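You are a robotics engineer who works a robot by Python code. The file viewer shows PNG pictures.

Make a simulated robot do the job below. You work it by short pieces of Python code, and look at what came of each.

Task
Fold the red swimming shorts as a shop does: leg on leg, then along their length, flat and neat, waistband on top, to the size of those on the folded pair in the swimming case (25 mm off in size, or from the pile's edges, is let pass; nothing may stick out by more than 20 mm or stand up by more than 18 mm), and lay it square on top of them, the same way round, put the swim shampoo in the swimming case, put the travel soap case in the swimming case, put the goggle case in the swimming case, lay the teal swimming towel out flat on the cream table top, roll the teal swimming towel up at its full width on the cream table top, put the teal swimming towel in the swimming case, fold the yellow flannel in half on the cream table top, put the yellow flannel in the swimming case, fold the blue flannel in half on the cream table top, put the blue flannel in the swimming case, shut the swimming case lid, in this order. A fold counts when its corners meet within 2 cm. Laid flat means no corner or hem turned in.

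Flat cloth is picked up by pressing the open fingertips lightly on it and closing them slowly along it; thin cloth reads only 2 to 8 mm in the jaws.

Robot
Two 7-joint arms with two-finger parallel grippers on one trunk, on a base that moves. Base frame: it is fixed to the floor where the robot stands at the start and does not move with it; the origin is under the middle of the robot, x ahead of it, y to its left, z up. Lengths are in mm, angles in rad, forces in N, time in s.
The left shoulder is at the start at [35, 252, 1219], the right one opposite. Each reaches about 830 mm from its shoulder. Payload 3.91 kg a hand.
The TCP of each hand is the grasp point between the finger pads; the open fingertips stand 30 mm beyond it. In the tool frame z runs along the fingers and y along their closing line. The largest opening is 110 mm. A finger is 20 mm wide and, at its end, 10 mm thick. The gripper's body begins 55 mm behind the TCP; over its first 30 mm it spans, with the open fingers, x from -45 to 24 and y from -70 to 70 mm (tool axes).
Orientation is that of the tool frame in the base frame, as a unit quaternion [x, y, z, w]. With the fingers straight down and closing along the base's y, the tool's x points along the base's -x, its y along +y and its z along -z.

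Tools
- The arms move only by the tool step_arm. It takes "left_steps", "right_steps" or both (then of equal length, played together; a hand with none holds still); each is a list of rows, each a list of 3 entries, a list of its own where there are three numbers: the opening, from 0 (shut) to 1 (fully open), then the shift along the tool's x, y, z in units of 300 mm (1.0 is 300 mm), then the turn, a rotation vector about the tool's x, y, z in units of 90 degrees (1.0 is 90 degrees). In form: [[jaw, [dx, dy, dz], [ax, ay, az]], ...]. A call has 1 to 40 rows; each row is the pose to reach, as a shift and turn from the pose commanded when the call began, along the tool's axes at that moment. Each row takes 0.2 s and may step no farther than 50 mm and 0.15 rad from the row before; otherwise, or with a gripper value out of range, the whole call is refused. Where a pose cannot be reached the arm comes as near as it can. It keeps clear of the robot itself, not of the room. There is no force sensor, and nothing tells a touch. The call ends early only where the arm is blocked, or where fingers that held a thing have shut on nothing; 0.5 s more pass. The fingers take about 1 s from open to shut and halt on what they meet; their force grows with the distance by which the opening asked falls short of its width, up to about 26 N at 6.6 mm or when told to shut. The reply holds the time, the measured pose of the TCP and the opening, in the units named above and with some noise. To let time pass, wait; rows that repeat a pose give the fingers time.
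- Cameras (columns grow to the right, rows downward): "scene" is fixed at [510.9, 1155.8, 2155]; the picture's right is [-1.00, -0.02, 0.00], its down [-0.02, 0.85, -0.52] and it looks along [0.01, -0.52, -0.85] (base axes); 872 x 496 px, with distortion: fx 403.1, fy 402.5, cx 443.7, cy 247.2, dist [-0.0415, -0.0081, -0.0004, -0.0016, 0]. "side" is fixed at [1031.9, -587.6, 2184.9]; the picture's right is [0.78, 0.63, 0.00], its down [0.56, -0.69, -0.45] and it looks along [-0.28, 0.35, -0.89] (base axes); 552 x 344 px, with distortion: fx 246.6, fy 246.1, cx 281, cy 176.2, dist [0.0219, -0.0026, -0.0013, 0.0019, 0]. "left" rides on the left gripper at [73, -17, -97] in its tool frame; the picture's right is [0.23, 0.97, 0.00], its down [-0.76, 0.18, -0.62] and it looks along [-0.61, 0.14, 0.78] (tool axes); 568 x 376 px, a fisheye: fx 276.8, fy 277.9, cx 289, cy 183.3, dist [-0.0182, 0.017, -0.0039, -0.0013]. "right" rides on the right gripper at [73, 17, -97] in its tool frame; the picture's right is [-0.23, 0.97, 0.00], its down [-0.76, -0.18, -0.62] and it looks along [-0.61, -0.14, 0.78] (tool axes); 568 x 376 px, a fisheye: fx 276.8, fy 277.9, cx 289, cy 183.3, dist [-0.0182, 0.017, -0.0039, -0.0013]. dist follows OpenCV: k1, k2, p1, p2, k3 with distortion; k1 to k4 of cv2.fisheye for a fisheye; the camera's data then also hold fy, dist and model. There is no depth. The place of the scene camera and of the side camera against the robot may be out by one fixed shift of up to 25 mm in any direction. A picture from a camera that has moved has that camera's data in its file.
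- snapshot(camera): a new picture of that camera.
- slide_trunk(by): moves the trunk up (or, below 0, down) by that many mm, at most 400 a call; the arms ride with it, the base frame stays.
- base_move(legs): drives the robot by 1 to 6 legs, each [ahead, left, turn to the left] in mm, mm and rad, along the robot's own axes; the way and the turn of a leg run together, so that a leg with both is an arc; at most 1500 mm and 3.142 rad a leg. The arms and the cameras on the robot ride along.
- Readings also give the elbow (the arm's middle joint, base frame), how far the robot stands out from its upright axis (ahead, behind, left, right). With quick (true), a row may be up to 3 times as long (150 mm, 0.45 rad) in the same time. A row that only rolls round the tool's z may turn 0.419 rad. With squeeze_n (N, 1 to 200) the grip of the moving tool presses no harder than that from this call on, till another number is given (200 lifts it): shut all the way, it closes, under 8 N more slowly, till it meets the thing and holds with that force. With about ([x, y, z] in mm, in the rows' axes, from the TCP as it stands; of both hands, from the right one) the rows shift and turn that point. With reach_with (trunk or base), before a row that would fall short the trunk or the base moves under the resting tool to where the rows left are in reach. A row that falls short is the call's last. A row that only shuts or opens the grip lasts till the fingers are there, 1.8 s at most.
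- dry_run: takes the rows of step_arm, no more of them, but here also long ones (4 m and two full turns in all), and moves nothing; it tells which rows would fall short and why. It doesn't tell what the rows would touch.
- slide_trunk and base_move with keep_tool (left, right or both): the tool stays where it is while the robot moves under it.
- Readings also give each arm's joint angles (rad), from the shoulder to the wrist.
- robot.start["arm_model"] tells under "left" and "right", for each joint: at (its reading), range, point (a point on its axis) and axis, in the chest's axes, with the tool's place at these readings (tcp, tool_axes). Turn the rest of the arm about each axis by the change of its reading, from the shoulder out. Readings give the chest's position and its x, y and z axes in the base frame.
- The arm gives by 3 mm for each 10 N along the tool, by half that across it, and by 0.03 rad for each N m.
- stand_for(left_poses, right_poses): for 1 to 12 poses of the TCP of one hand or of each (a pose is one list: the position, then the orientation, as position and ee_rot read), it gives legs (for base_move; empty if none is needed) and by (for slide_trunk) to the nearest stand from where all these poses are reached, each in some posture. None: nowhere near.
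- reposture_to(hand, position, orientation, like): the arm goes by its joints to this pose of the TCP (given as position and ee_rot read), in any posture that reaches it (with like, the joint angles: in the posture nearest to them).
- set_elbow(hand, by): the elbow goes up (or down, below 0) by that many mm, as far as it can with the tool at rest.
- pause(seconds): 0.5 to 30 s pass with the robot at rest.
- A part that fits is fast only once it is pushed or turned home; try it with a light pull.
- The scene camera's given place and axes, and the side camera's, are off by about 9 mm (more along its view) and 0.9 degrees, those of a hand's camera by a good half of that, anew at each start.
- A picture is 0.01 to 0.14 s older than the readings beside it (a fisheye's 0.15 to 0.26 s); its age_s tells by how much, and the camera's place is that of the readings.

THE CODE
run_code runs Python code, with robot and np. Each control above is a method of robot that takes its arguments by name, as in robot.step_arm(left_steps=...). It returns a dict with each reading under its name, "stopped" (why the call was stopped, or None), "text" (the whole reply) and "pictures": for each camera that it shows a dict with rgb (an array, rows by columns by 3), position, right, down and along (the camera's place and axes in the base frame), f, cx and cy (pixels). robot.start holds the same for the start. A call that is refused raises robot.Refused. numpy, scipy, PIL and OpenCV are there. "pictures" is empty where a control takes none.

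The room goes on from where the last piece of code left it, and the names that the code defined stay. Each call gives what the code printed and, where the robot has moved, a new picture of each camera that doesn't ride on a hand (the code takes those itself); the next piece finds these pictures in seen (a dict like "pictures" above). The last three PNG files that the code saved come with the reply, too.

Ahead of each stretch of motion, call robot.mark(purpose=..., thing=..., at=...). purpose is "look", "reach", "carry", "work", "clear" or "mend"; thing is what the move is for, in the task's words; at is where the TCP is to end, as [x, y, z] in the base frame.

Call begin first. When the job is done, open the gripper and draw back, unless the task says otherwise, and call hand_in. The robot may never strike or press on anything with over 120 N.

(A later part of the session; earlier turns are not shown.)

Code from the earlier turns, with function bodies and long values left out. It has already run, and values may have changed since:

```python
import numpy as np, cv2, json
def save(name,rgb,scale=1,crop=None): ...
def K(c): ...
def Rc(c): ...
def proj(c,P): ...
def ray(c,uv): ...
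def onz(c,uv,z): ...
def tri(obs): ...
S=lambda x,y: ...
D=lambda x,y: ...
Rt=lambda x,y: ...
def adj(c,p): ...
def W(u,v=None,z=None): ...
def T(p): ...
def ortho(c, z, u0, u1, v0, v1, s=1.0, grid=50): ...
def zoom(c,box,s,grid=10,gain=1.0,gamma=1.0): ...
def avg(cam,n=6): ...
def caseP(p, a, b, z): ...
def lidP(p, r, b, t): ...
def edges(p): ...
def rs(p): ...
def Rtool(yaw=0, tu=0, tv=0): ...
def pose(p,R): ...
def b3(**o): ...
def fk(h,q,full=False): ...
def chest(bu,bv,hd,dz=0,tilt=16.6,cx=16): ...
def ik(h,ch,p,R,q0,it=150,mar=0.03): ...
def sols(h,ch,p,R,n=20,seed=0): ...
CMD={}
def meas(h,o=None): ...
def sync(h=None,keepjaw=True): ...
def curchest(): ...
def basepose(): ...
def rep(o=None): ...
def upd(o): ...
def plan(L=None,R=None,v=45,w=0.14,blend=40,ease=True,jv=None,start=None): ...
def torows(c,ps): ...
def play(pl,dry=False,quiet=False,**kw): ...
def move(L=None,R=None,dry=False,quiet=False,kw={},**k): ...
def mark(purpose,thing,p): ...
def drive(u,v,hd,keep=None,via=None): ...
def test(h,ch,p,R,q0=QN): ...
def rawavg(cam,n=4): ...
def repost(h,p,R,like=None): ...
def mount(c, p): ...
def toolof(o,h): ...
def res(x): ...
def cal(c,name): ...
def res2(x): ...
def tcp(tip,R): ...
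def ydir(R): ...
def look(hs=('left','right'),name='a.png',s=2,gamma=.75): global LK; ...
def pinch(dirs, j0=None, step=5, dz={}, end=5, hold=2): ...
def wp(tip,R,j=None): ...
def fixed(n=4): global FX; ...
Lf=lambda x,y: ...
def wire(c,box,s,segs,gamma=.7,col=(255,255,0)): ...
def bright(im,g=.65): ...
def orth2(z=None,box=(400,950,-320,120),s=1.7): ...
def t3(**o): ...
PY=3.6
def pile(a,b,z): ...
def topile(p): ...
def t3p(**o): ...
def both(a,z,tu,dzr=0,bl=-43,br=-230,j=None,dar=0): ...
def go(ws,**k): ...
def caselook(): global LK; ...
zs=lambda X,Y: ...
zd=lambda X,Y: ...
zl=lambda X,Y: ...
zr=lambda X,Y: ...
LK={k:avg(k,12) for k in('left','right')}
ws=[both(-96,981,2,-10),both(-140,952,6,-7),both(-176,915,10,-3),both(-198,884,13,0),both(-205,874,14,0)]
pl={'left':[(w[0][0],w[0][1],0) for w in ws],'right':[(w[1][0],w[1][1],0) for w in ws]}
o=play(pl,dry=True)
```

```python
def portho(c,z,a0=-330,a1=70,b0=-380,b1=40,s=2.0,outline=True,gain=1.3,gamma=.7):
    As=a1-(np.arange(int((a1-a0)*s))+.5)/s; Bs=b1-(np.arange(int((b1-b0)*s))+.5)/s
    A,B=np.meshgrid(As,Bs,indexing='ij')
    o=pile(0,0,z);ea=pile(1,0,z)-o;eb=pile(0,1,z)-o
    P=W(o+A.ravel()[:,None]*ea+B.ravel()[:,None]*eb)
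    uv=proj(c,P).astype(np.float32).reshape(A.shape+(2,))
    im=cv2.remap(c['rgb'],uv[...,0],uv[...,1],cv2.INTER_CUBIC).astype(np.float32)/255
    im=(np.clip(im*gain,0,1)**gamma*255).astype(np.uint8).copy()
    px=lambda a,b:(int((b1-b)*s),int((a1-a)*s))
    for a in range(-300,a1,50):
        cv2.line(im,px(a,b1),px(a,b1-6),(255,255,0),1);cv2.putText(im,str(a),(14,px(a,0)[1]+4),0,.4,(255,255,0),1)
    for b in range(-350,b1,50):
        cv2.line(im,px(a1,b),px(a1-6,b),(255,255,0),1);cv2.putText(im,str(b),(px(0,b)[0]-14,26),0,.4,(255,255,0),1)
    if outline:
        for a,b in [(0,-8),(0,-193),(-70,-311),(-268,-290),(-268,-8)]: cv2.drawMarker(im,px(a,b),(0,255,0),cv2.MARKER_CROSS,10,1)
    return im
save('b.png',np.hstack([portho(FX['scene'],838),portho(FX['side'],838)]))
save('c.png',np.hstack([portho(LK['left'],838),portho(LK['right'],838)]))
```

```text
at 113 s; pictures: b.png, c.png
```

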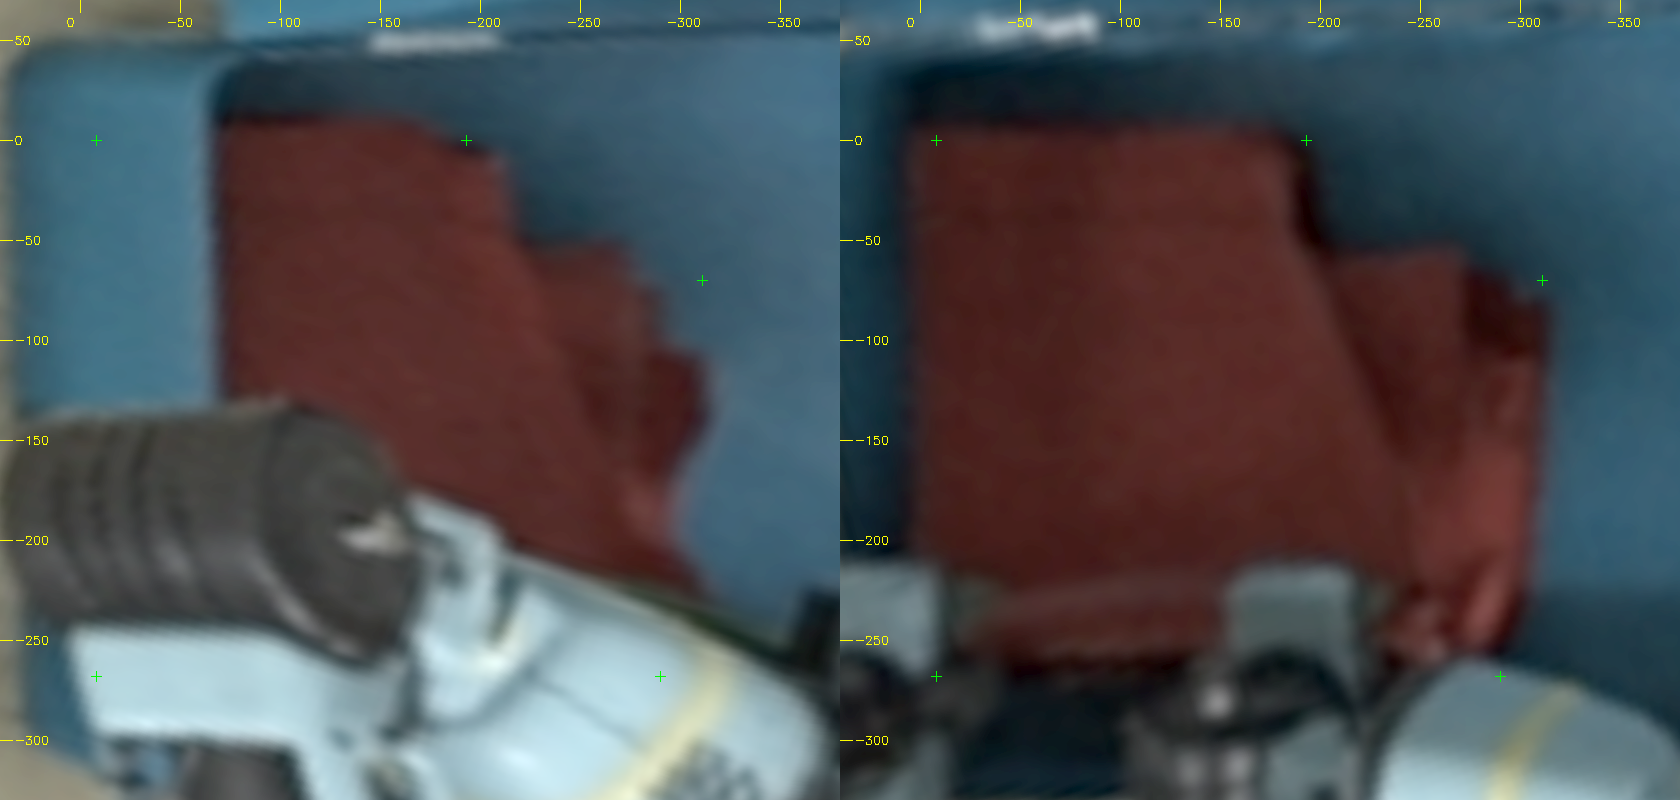

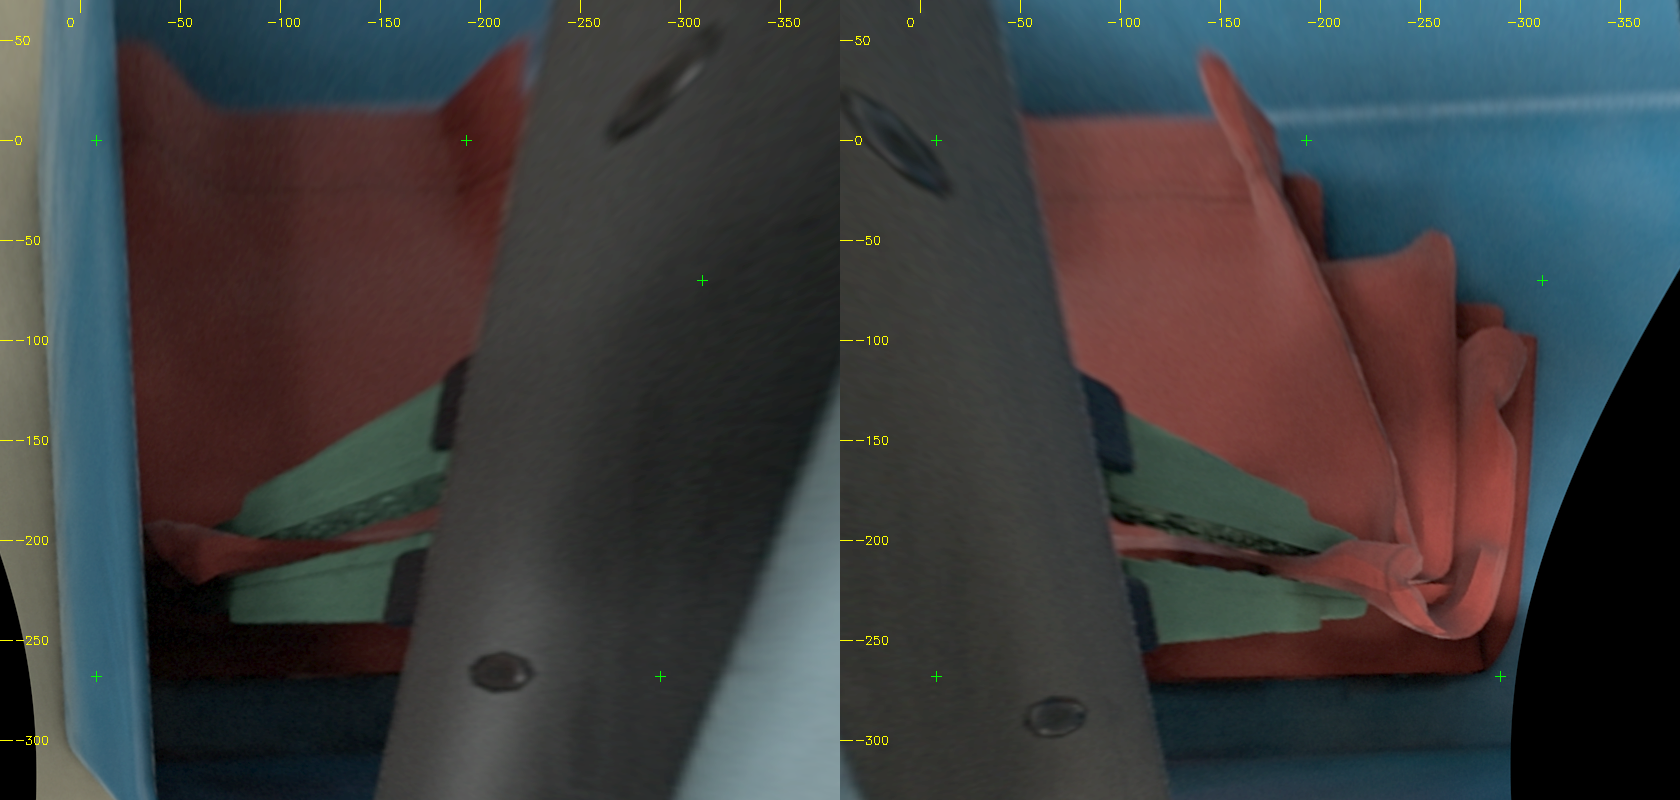

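```python
mark('clear','red swimming shorts',pile(-225,-136,1010))
go([both(-232,870,10),both(-240,871,9,j=24),both(-247,878,7,j=40),both(-251,915,4,j=42),both(-235,975,0,j=42)],v=[12,6,8,18,35],blend=8)
caselook()
save('b.png',np.hstack([portho(FX['scene'],838),portho(FX['side'],838)]))
save('c.png',np.hstack([portho(LK['left'],838),portho(LK['right'],838)]))
```

```text
DRY 8 rows: every row is in reach
t 114.9 stopped: None base [ 258.2 -365.5   -7.7] chest z 1224.1
  left [ 554.6 -352.9 1005.3] err [ 0.5 -0.2  0.3] rot 0.3 jaw 41.0 q [ 1.76  0.4  -1.56  2.28  1.48 -1.61  0.5 ] elb [ 660.  -62. 1187.]
  right [ 565.9 -539.1 1005.5] err [0.  0.2 0.5] rot 0.3 jaw 40.9 q [ 1.79  0.69 -1.58  2.31  1.49 -1.56 -0.14] elb [ 510. -844. 1199.]
at 115 s; pictures: scene, side, a.png, b.png, c.png
```

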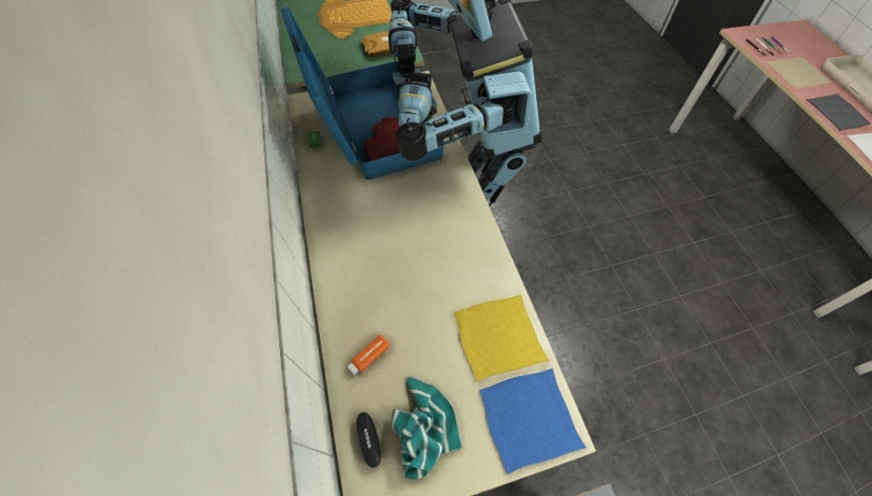

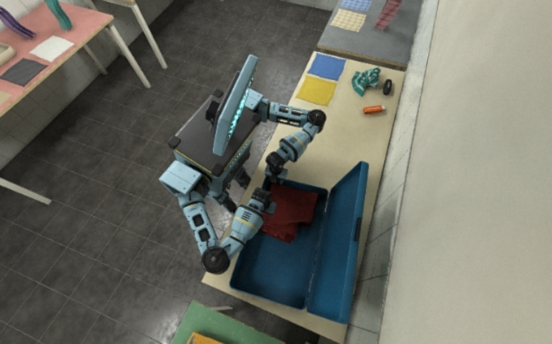

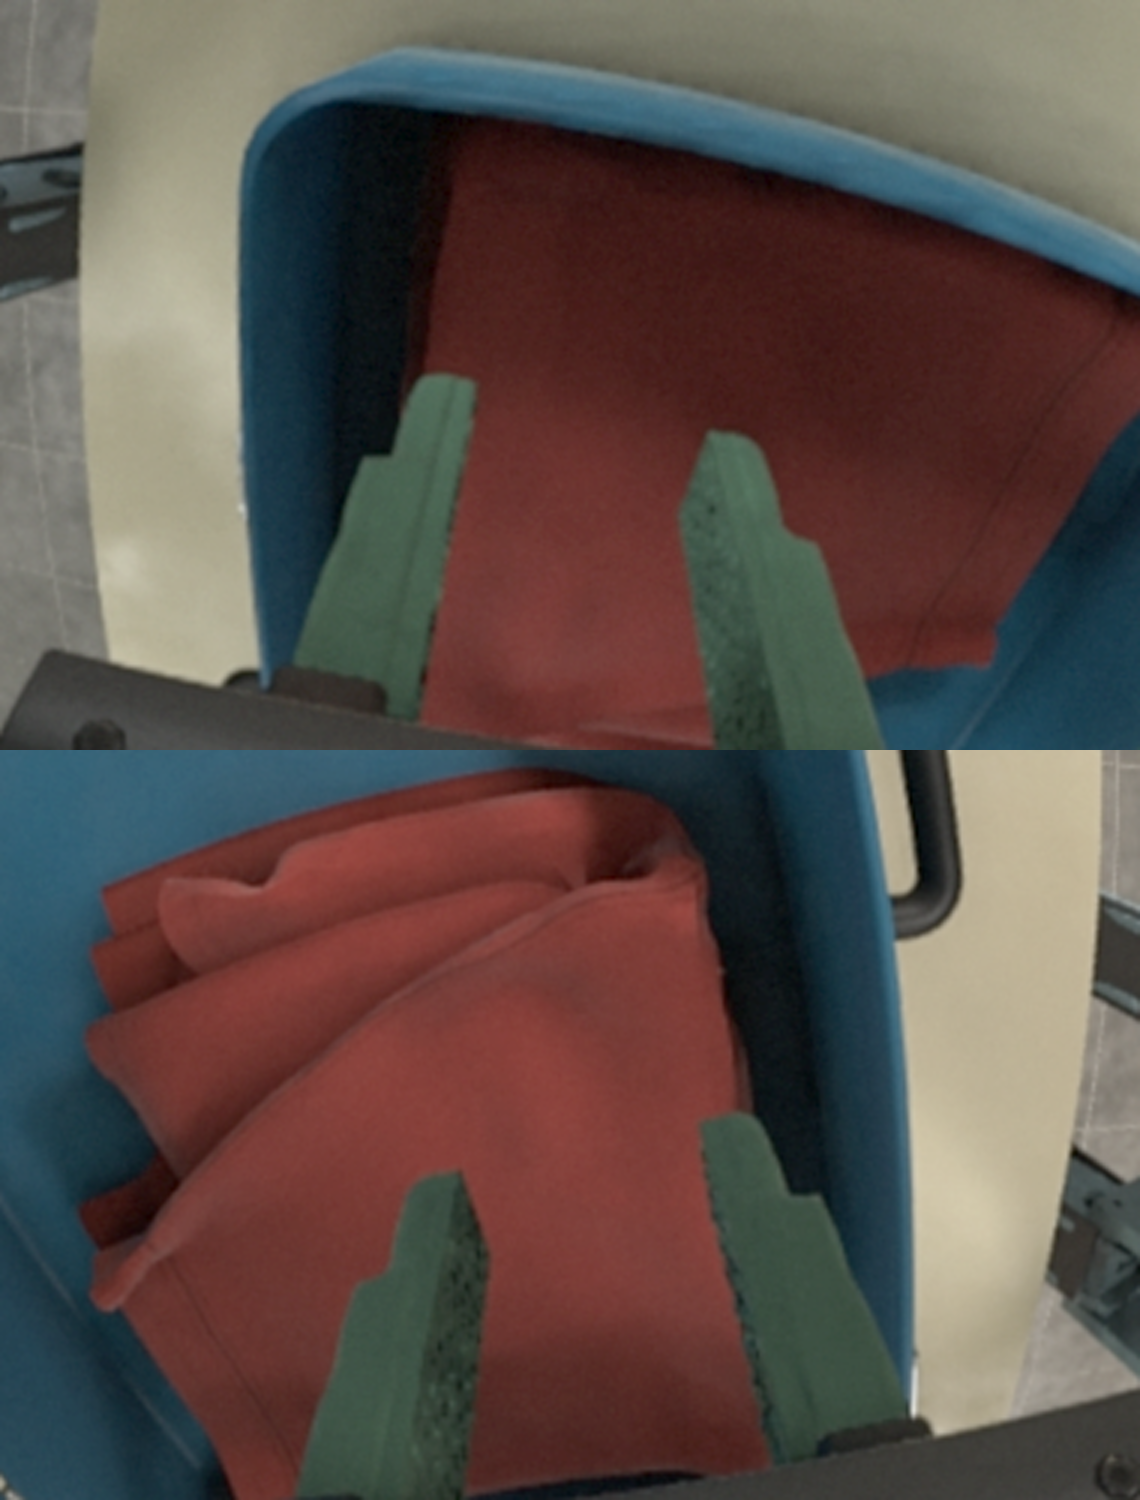

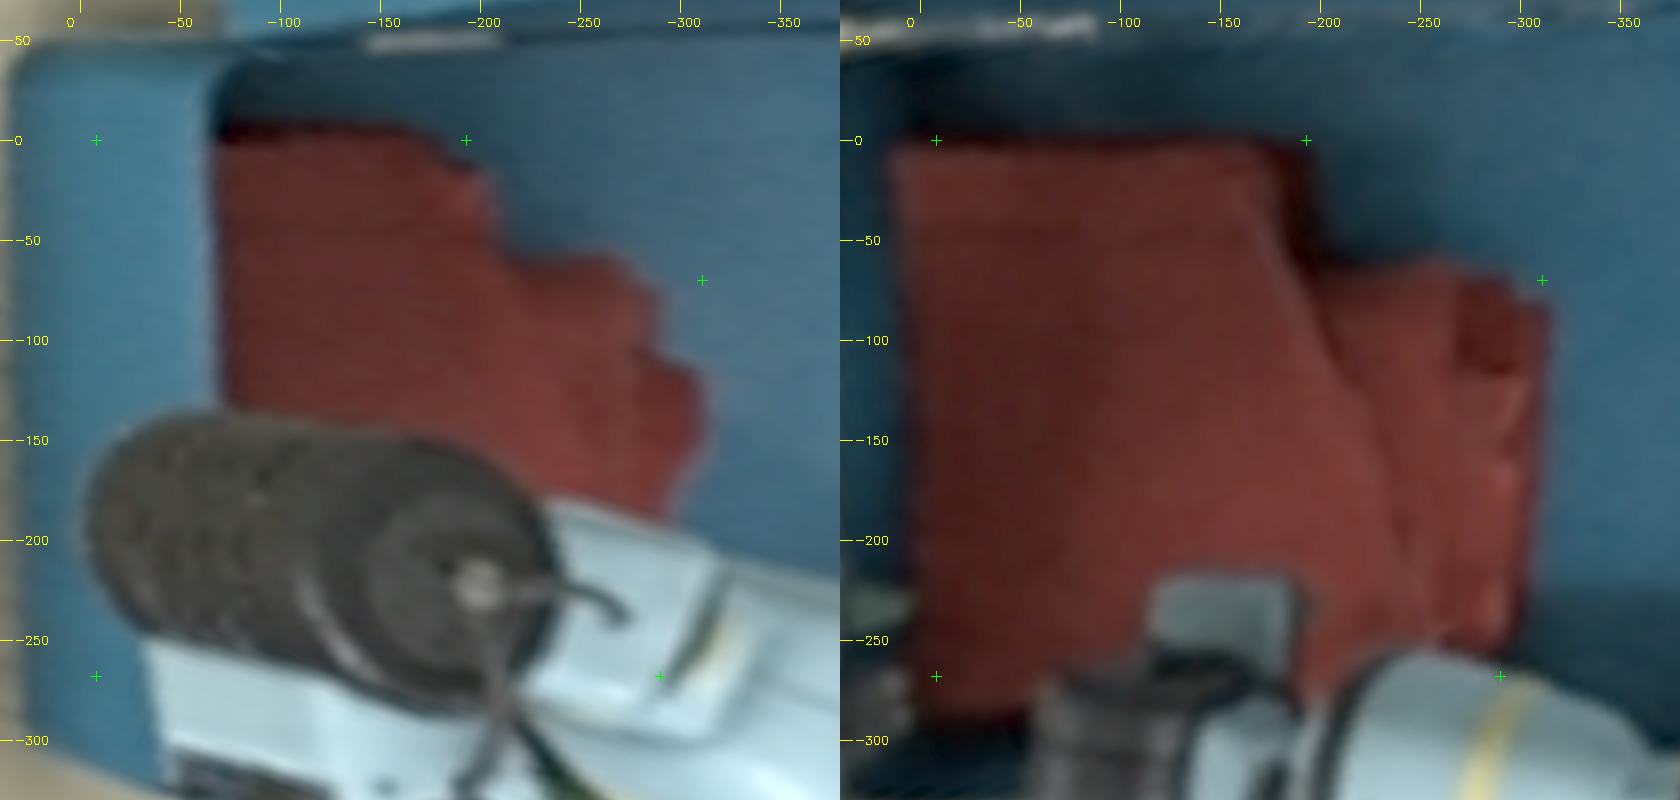

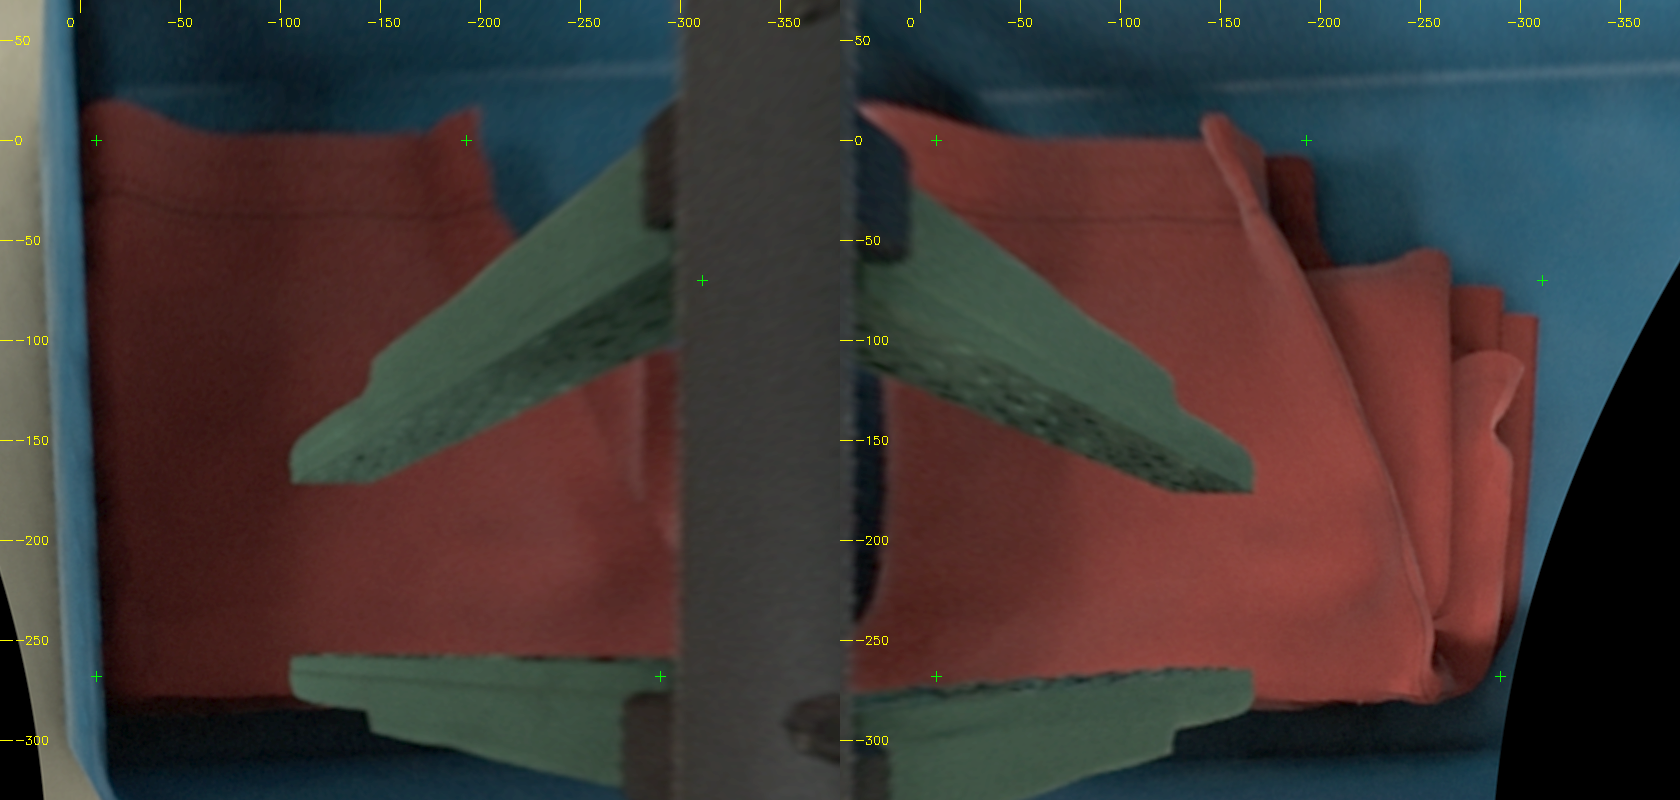

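```python
LK={k:avg(k,8) for k in('left','right')}
for k in LK: print(k,topile(T(LK[k]['position'])).round(1))
save('a.png',np.hstack([zoom(LK['right'],(115,125,195,235),9,grid=10,gain=1.5,gamma=.7),zoom(LK['left'],(385,130,465,240),9,grid=10,gain=2,gamma=.7)]))
save('b.png',zoom(LK['right'],(120,0,360,110),7,grid=10,gain=1.3,gamma=.8))
save('c.png',np.vstack([zoom(LK['left'],(0,0,568,376),2,grid=0,gain=1.6,gamma=.7),zoom(LK['right'],(0,0,568,376),2,grid=0,gain=1.3,gamma=.7)]))
```

```text
left [-254.7   32.2 1101.5]
right [-250.4 -307.1 1100.1]
at 115 s; pictures: a.png, b.png, c.png
```

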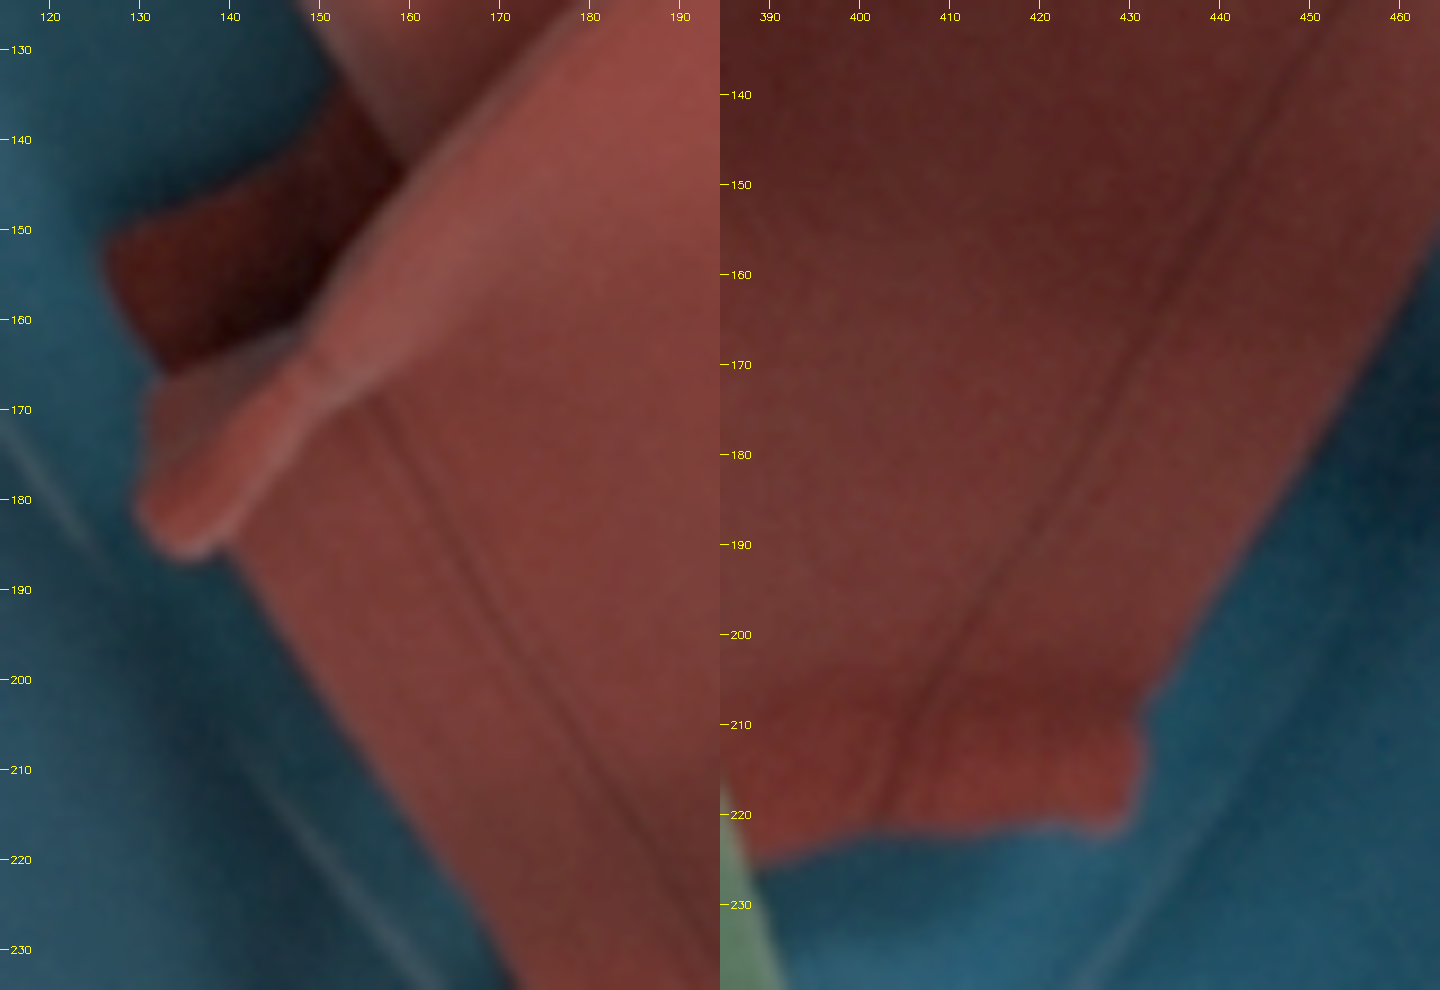

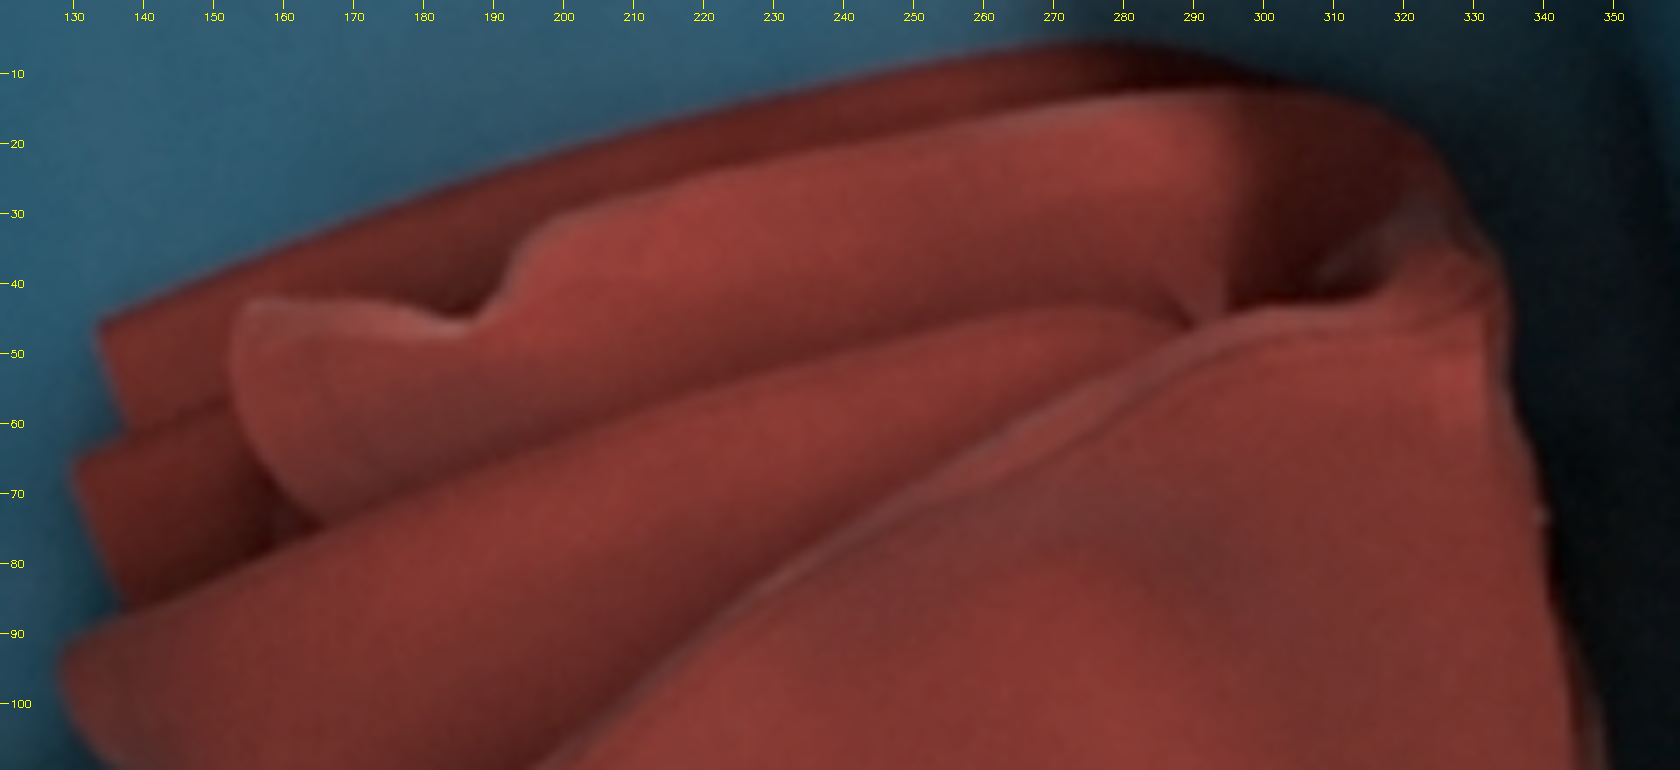

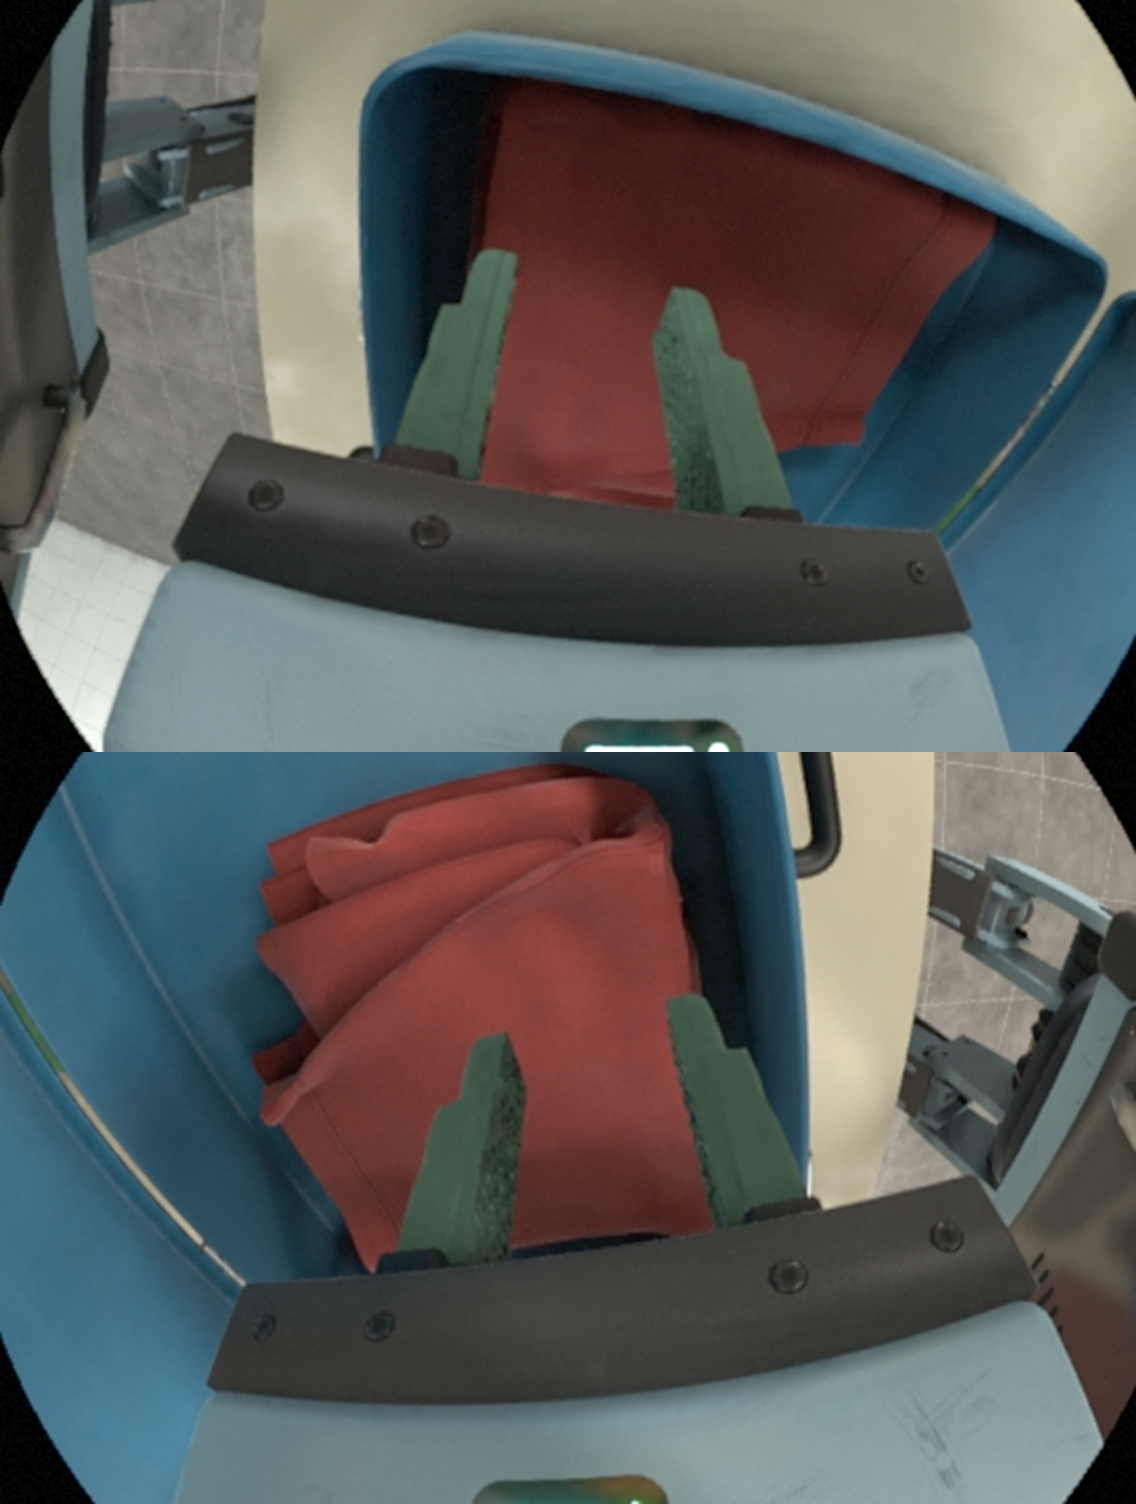

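```python
L0=dict(LK)
def PL(a,b,z,tu=0,tv=0,j=None,yaw=-90): return wp(pile(a,b,z),Rtool(yaw+PY,tu,tv),j)
def PR(a,b,z,tu=0,tv=0,j=None,yaw=90): return wp(pile(a,b,z),Rtool(yaw+PY,tu,tv),j)
mark('work','red swimming shorts',pile(-30,-140,870))
go([(PL(-32,-22,915,0,12,20),PR(-34,-150,915,0,14,22))],v=45)
caselook()
save('b.png',np.hstack([portho(LK['left'],838),portho(LK['right'],838)]))
save('c.png',np.vstack([zoom(LK['left'],(0,0,568,376),2,grid=0,gain=1.6,gamma=.7),zoom(LK['right'],(0,0,568,376),2,grid=0,gain=1.3,gamma=.7)]))
for k in LK: print(k,topile(T(LK[k]['position'])).round(1))
```

```text
DRY 6 rows: every row is in reach
t 116.8 stopped: None base [ 258.2 -365.5   -7.7] chest z 1223.3
  left [ 755.4 -324.8  944.3] err [-0.   0.4 -0. ] rot 0.3 jaw 19.1 q [ 1.75  0.36 -1.67  1.57  1.42 -1.63 -0.16] elb [ 660.  -74. 1177.]
  right [ 761.9 -454.1  944.1] err [ 0.4 -0.  -0. ] rot 0.2 jaw 20.8 q [ 1.65  0.32 -1.52  1.44  1.51 -1.32 -0.67] elb [ 568. -739. 1149.]
left [ -53.8   25.8 1053.6]
right [ -50.3 -254.7 1017.8]
at 117 s; pictures: scene, side, a.png, b.png, c.png
```

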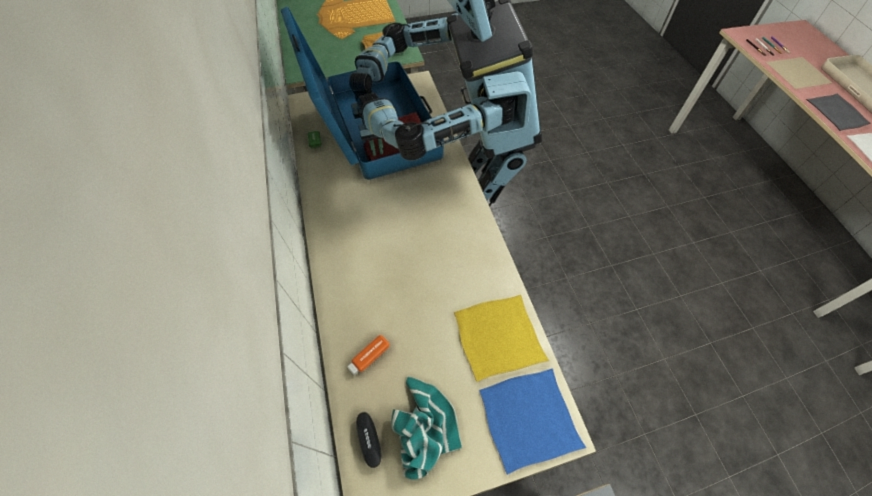

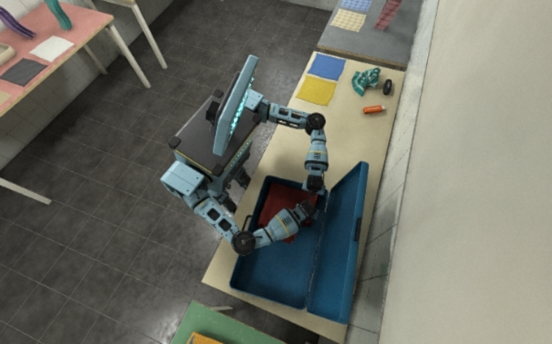

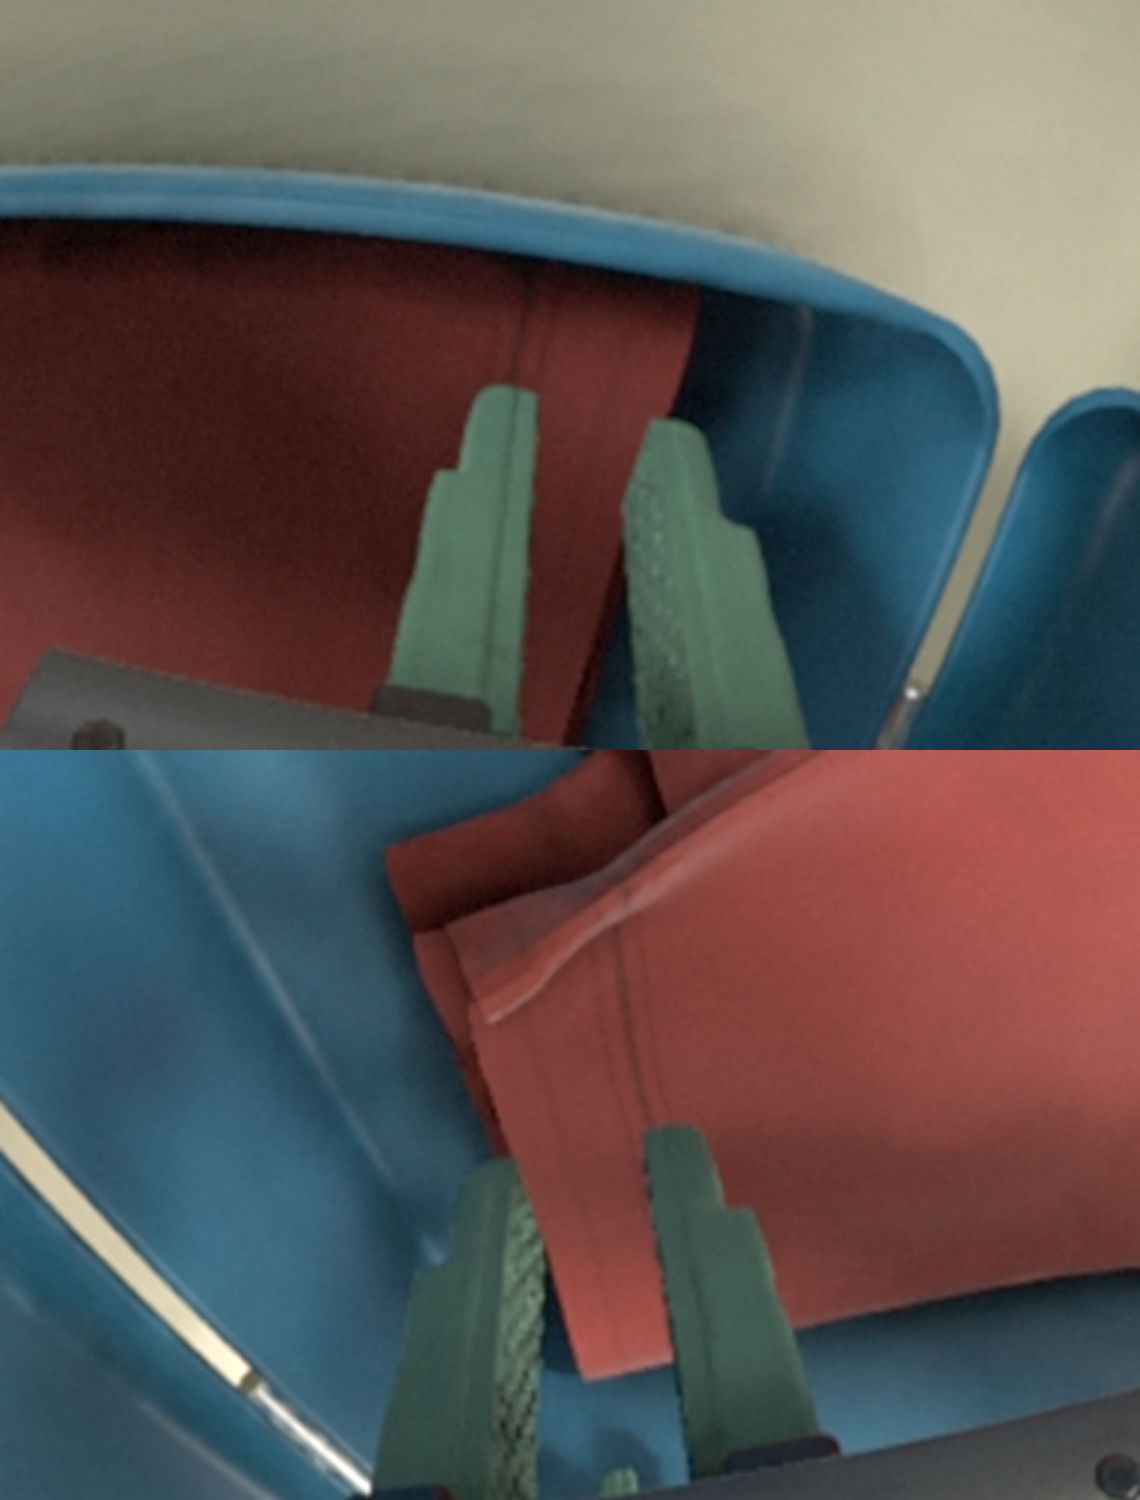

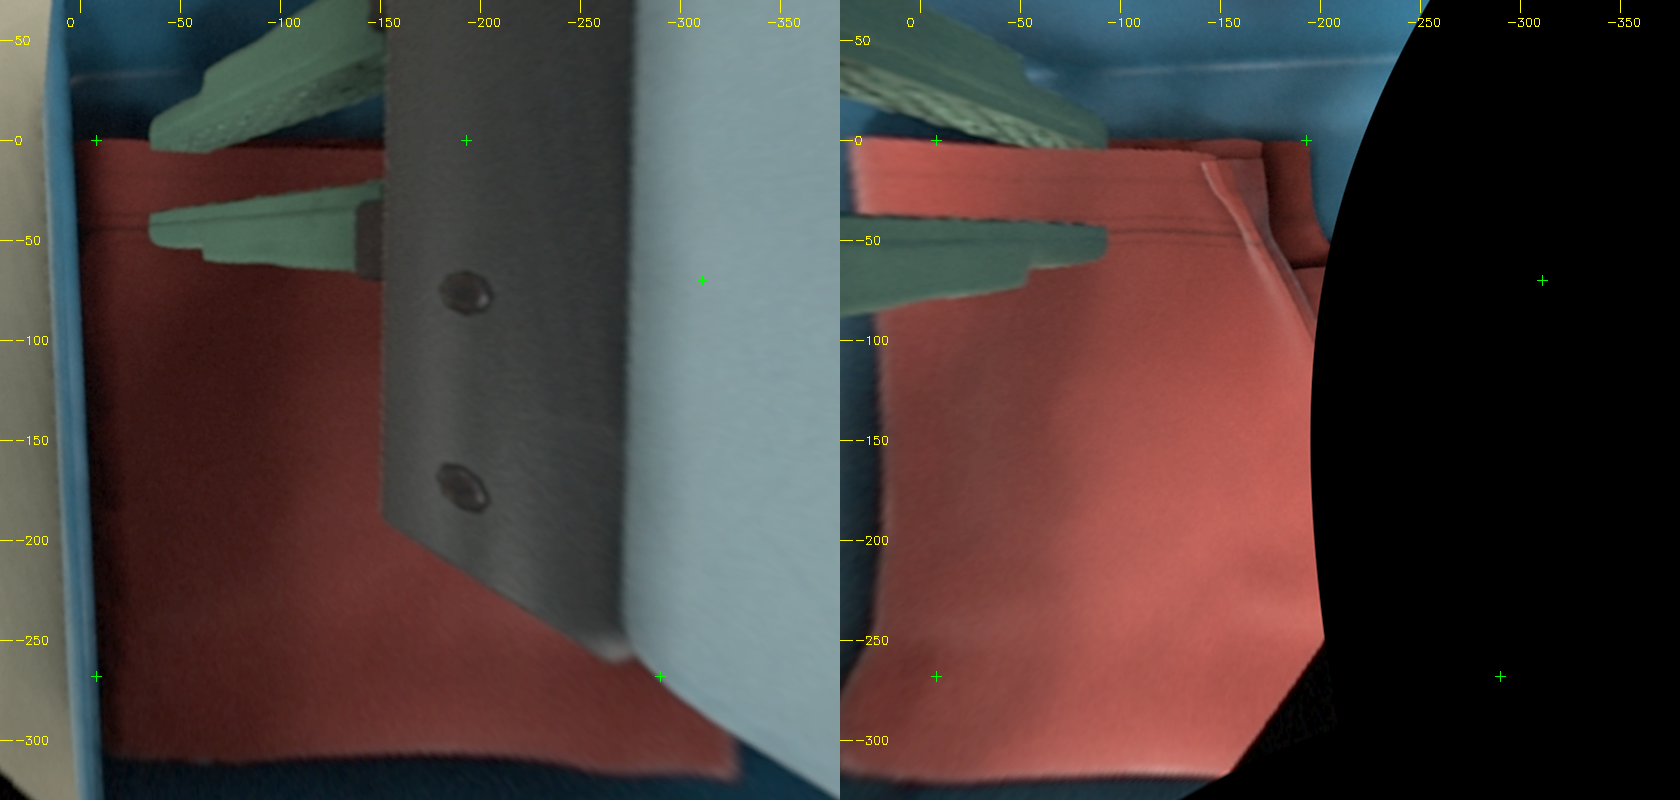

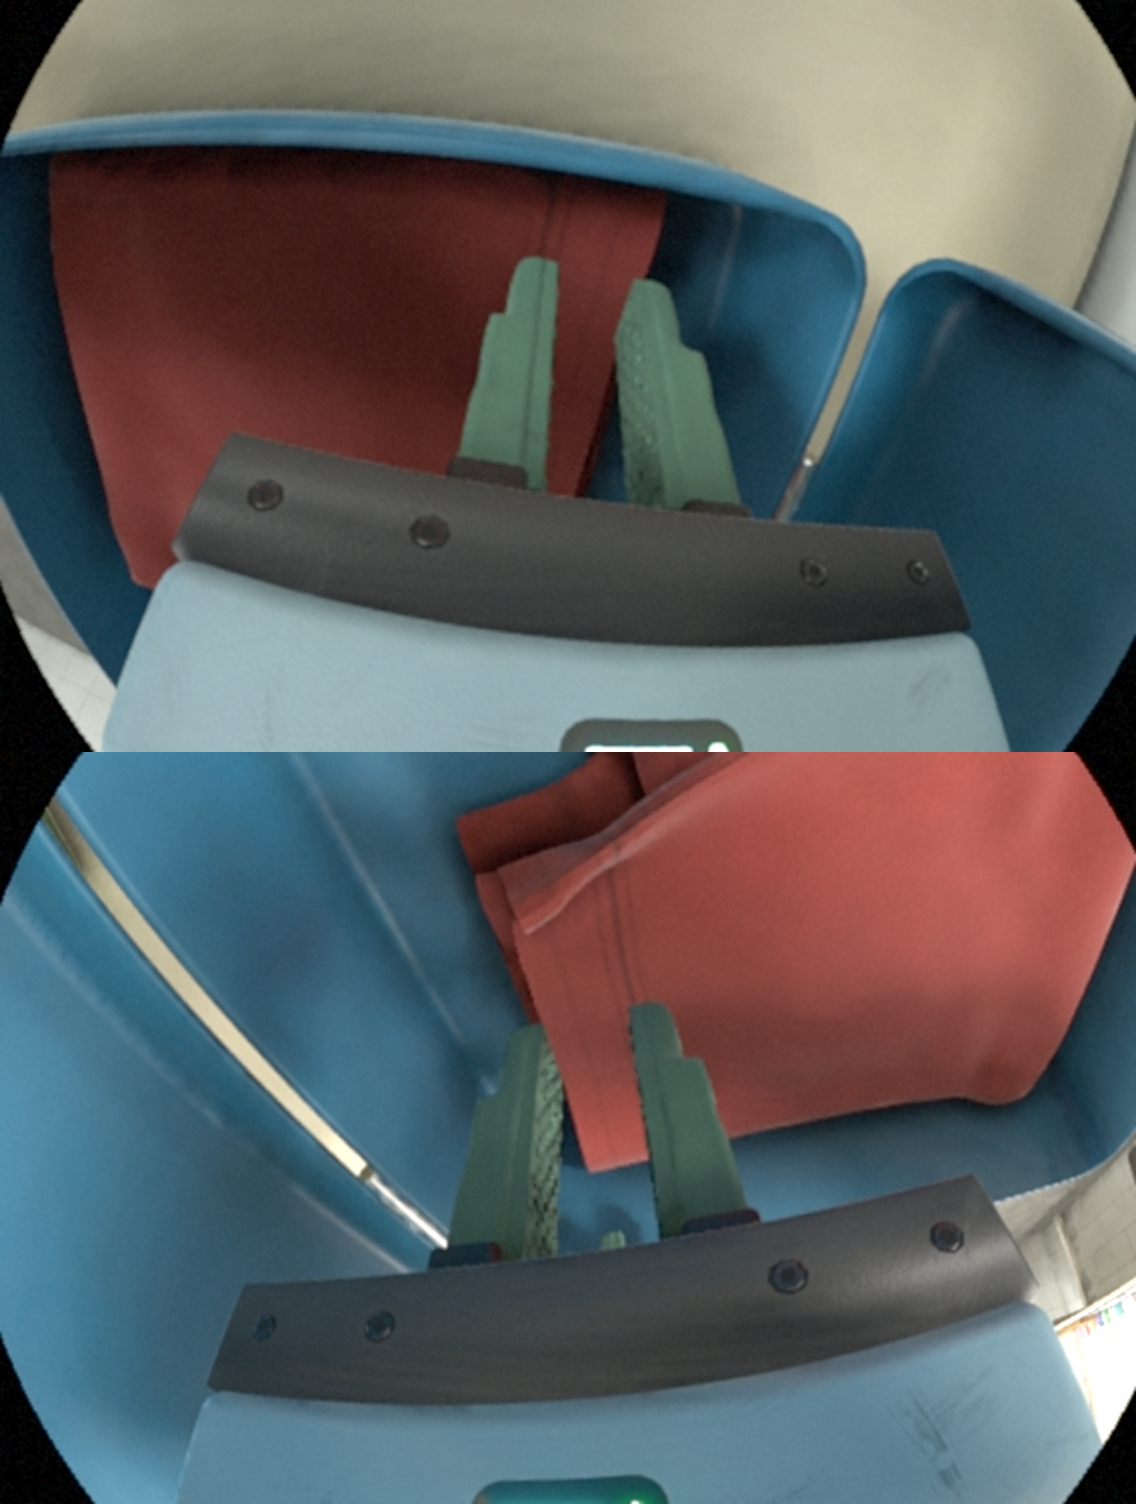

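```python
L1=dict(LK)
go([(PL(-30,-16,850,0,12),PR(-31,-128,850,0,14)),(PL(-30,-15,833,0,12),PR(-31,-129,835,0,14))],v=[40,9],blend=10)
caselook()
```

```text
DRY 5 rows: every row is in reach
t 118.0 stopped: None base [ 258.2 -365.5   -7.7] chest z 1224.9
  left [ 757.4 -319.   872.9] err [ 0.4 -0.9 10.6] rot 0.3 jaw 19.1 q [ 1.64  0.34 -1.75  1.47  1.33 -1.5  -0.19] elb [ 654.  -81. 1144.]
  right [ 763.7 -432.5  873. ] err [0.6 0.4 8.9] rot 0.4 jaw 20.8 q [ 1.53  0.23 -1.57  1.3   1.43 -1.21 -0.72] elb [ 566. -709. 1113.]
at 118 s; pictures: scene, side, a.png, b.png, c.png
```

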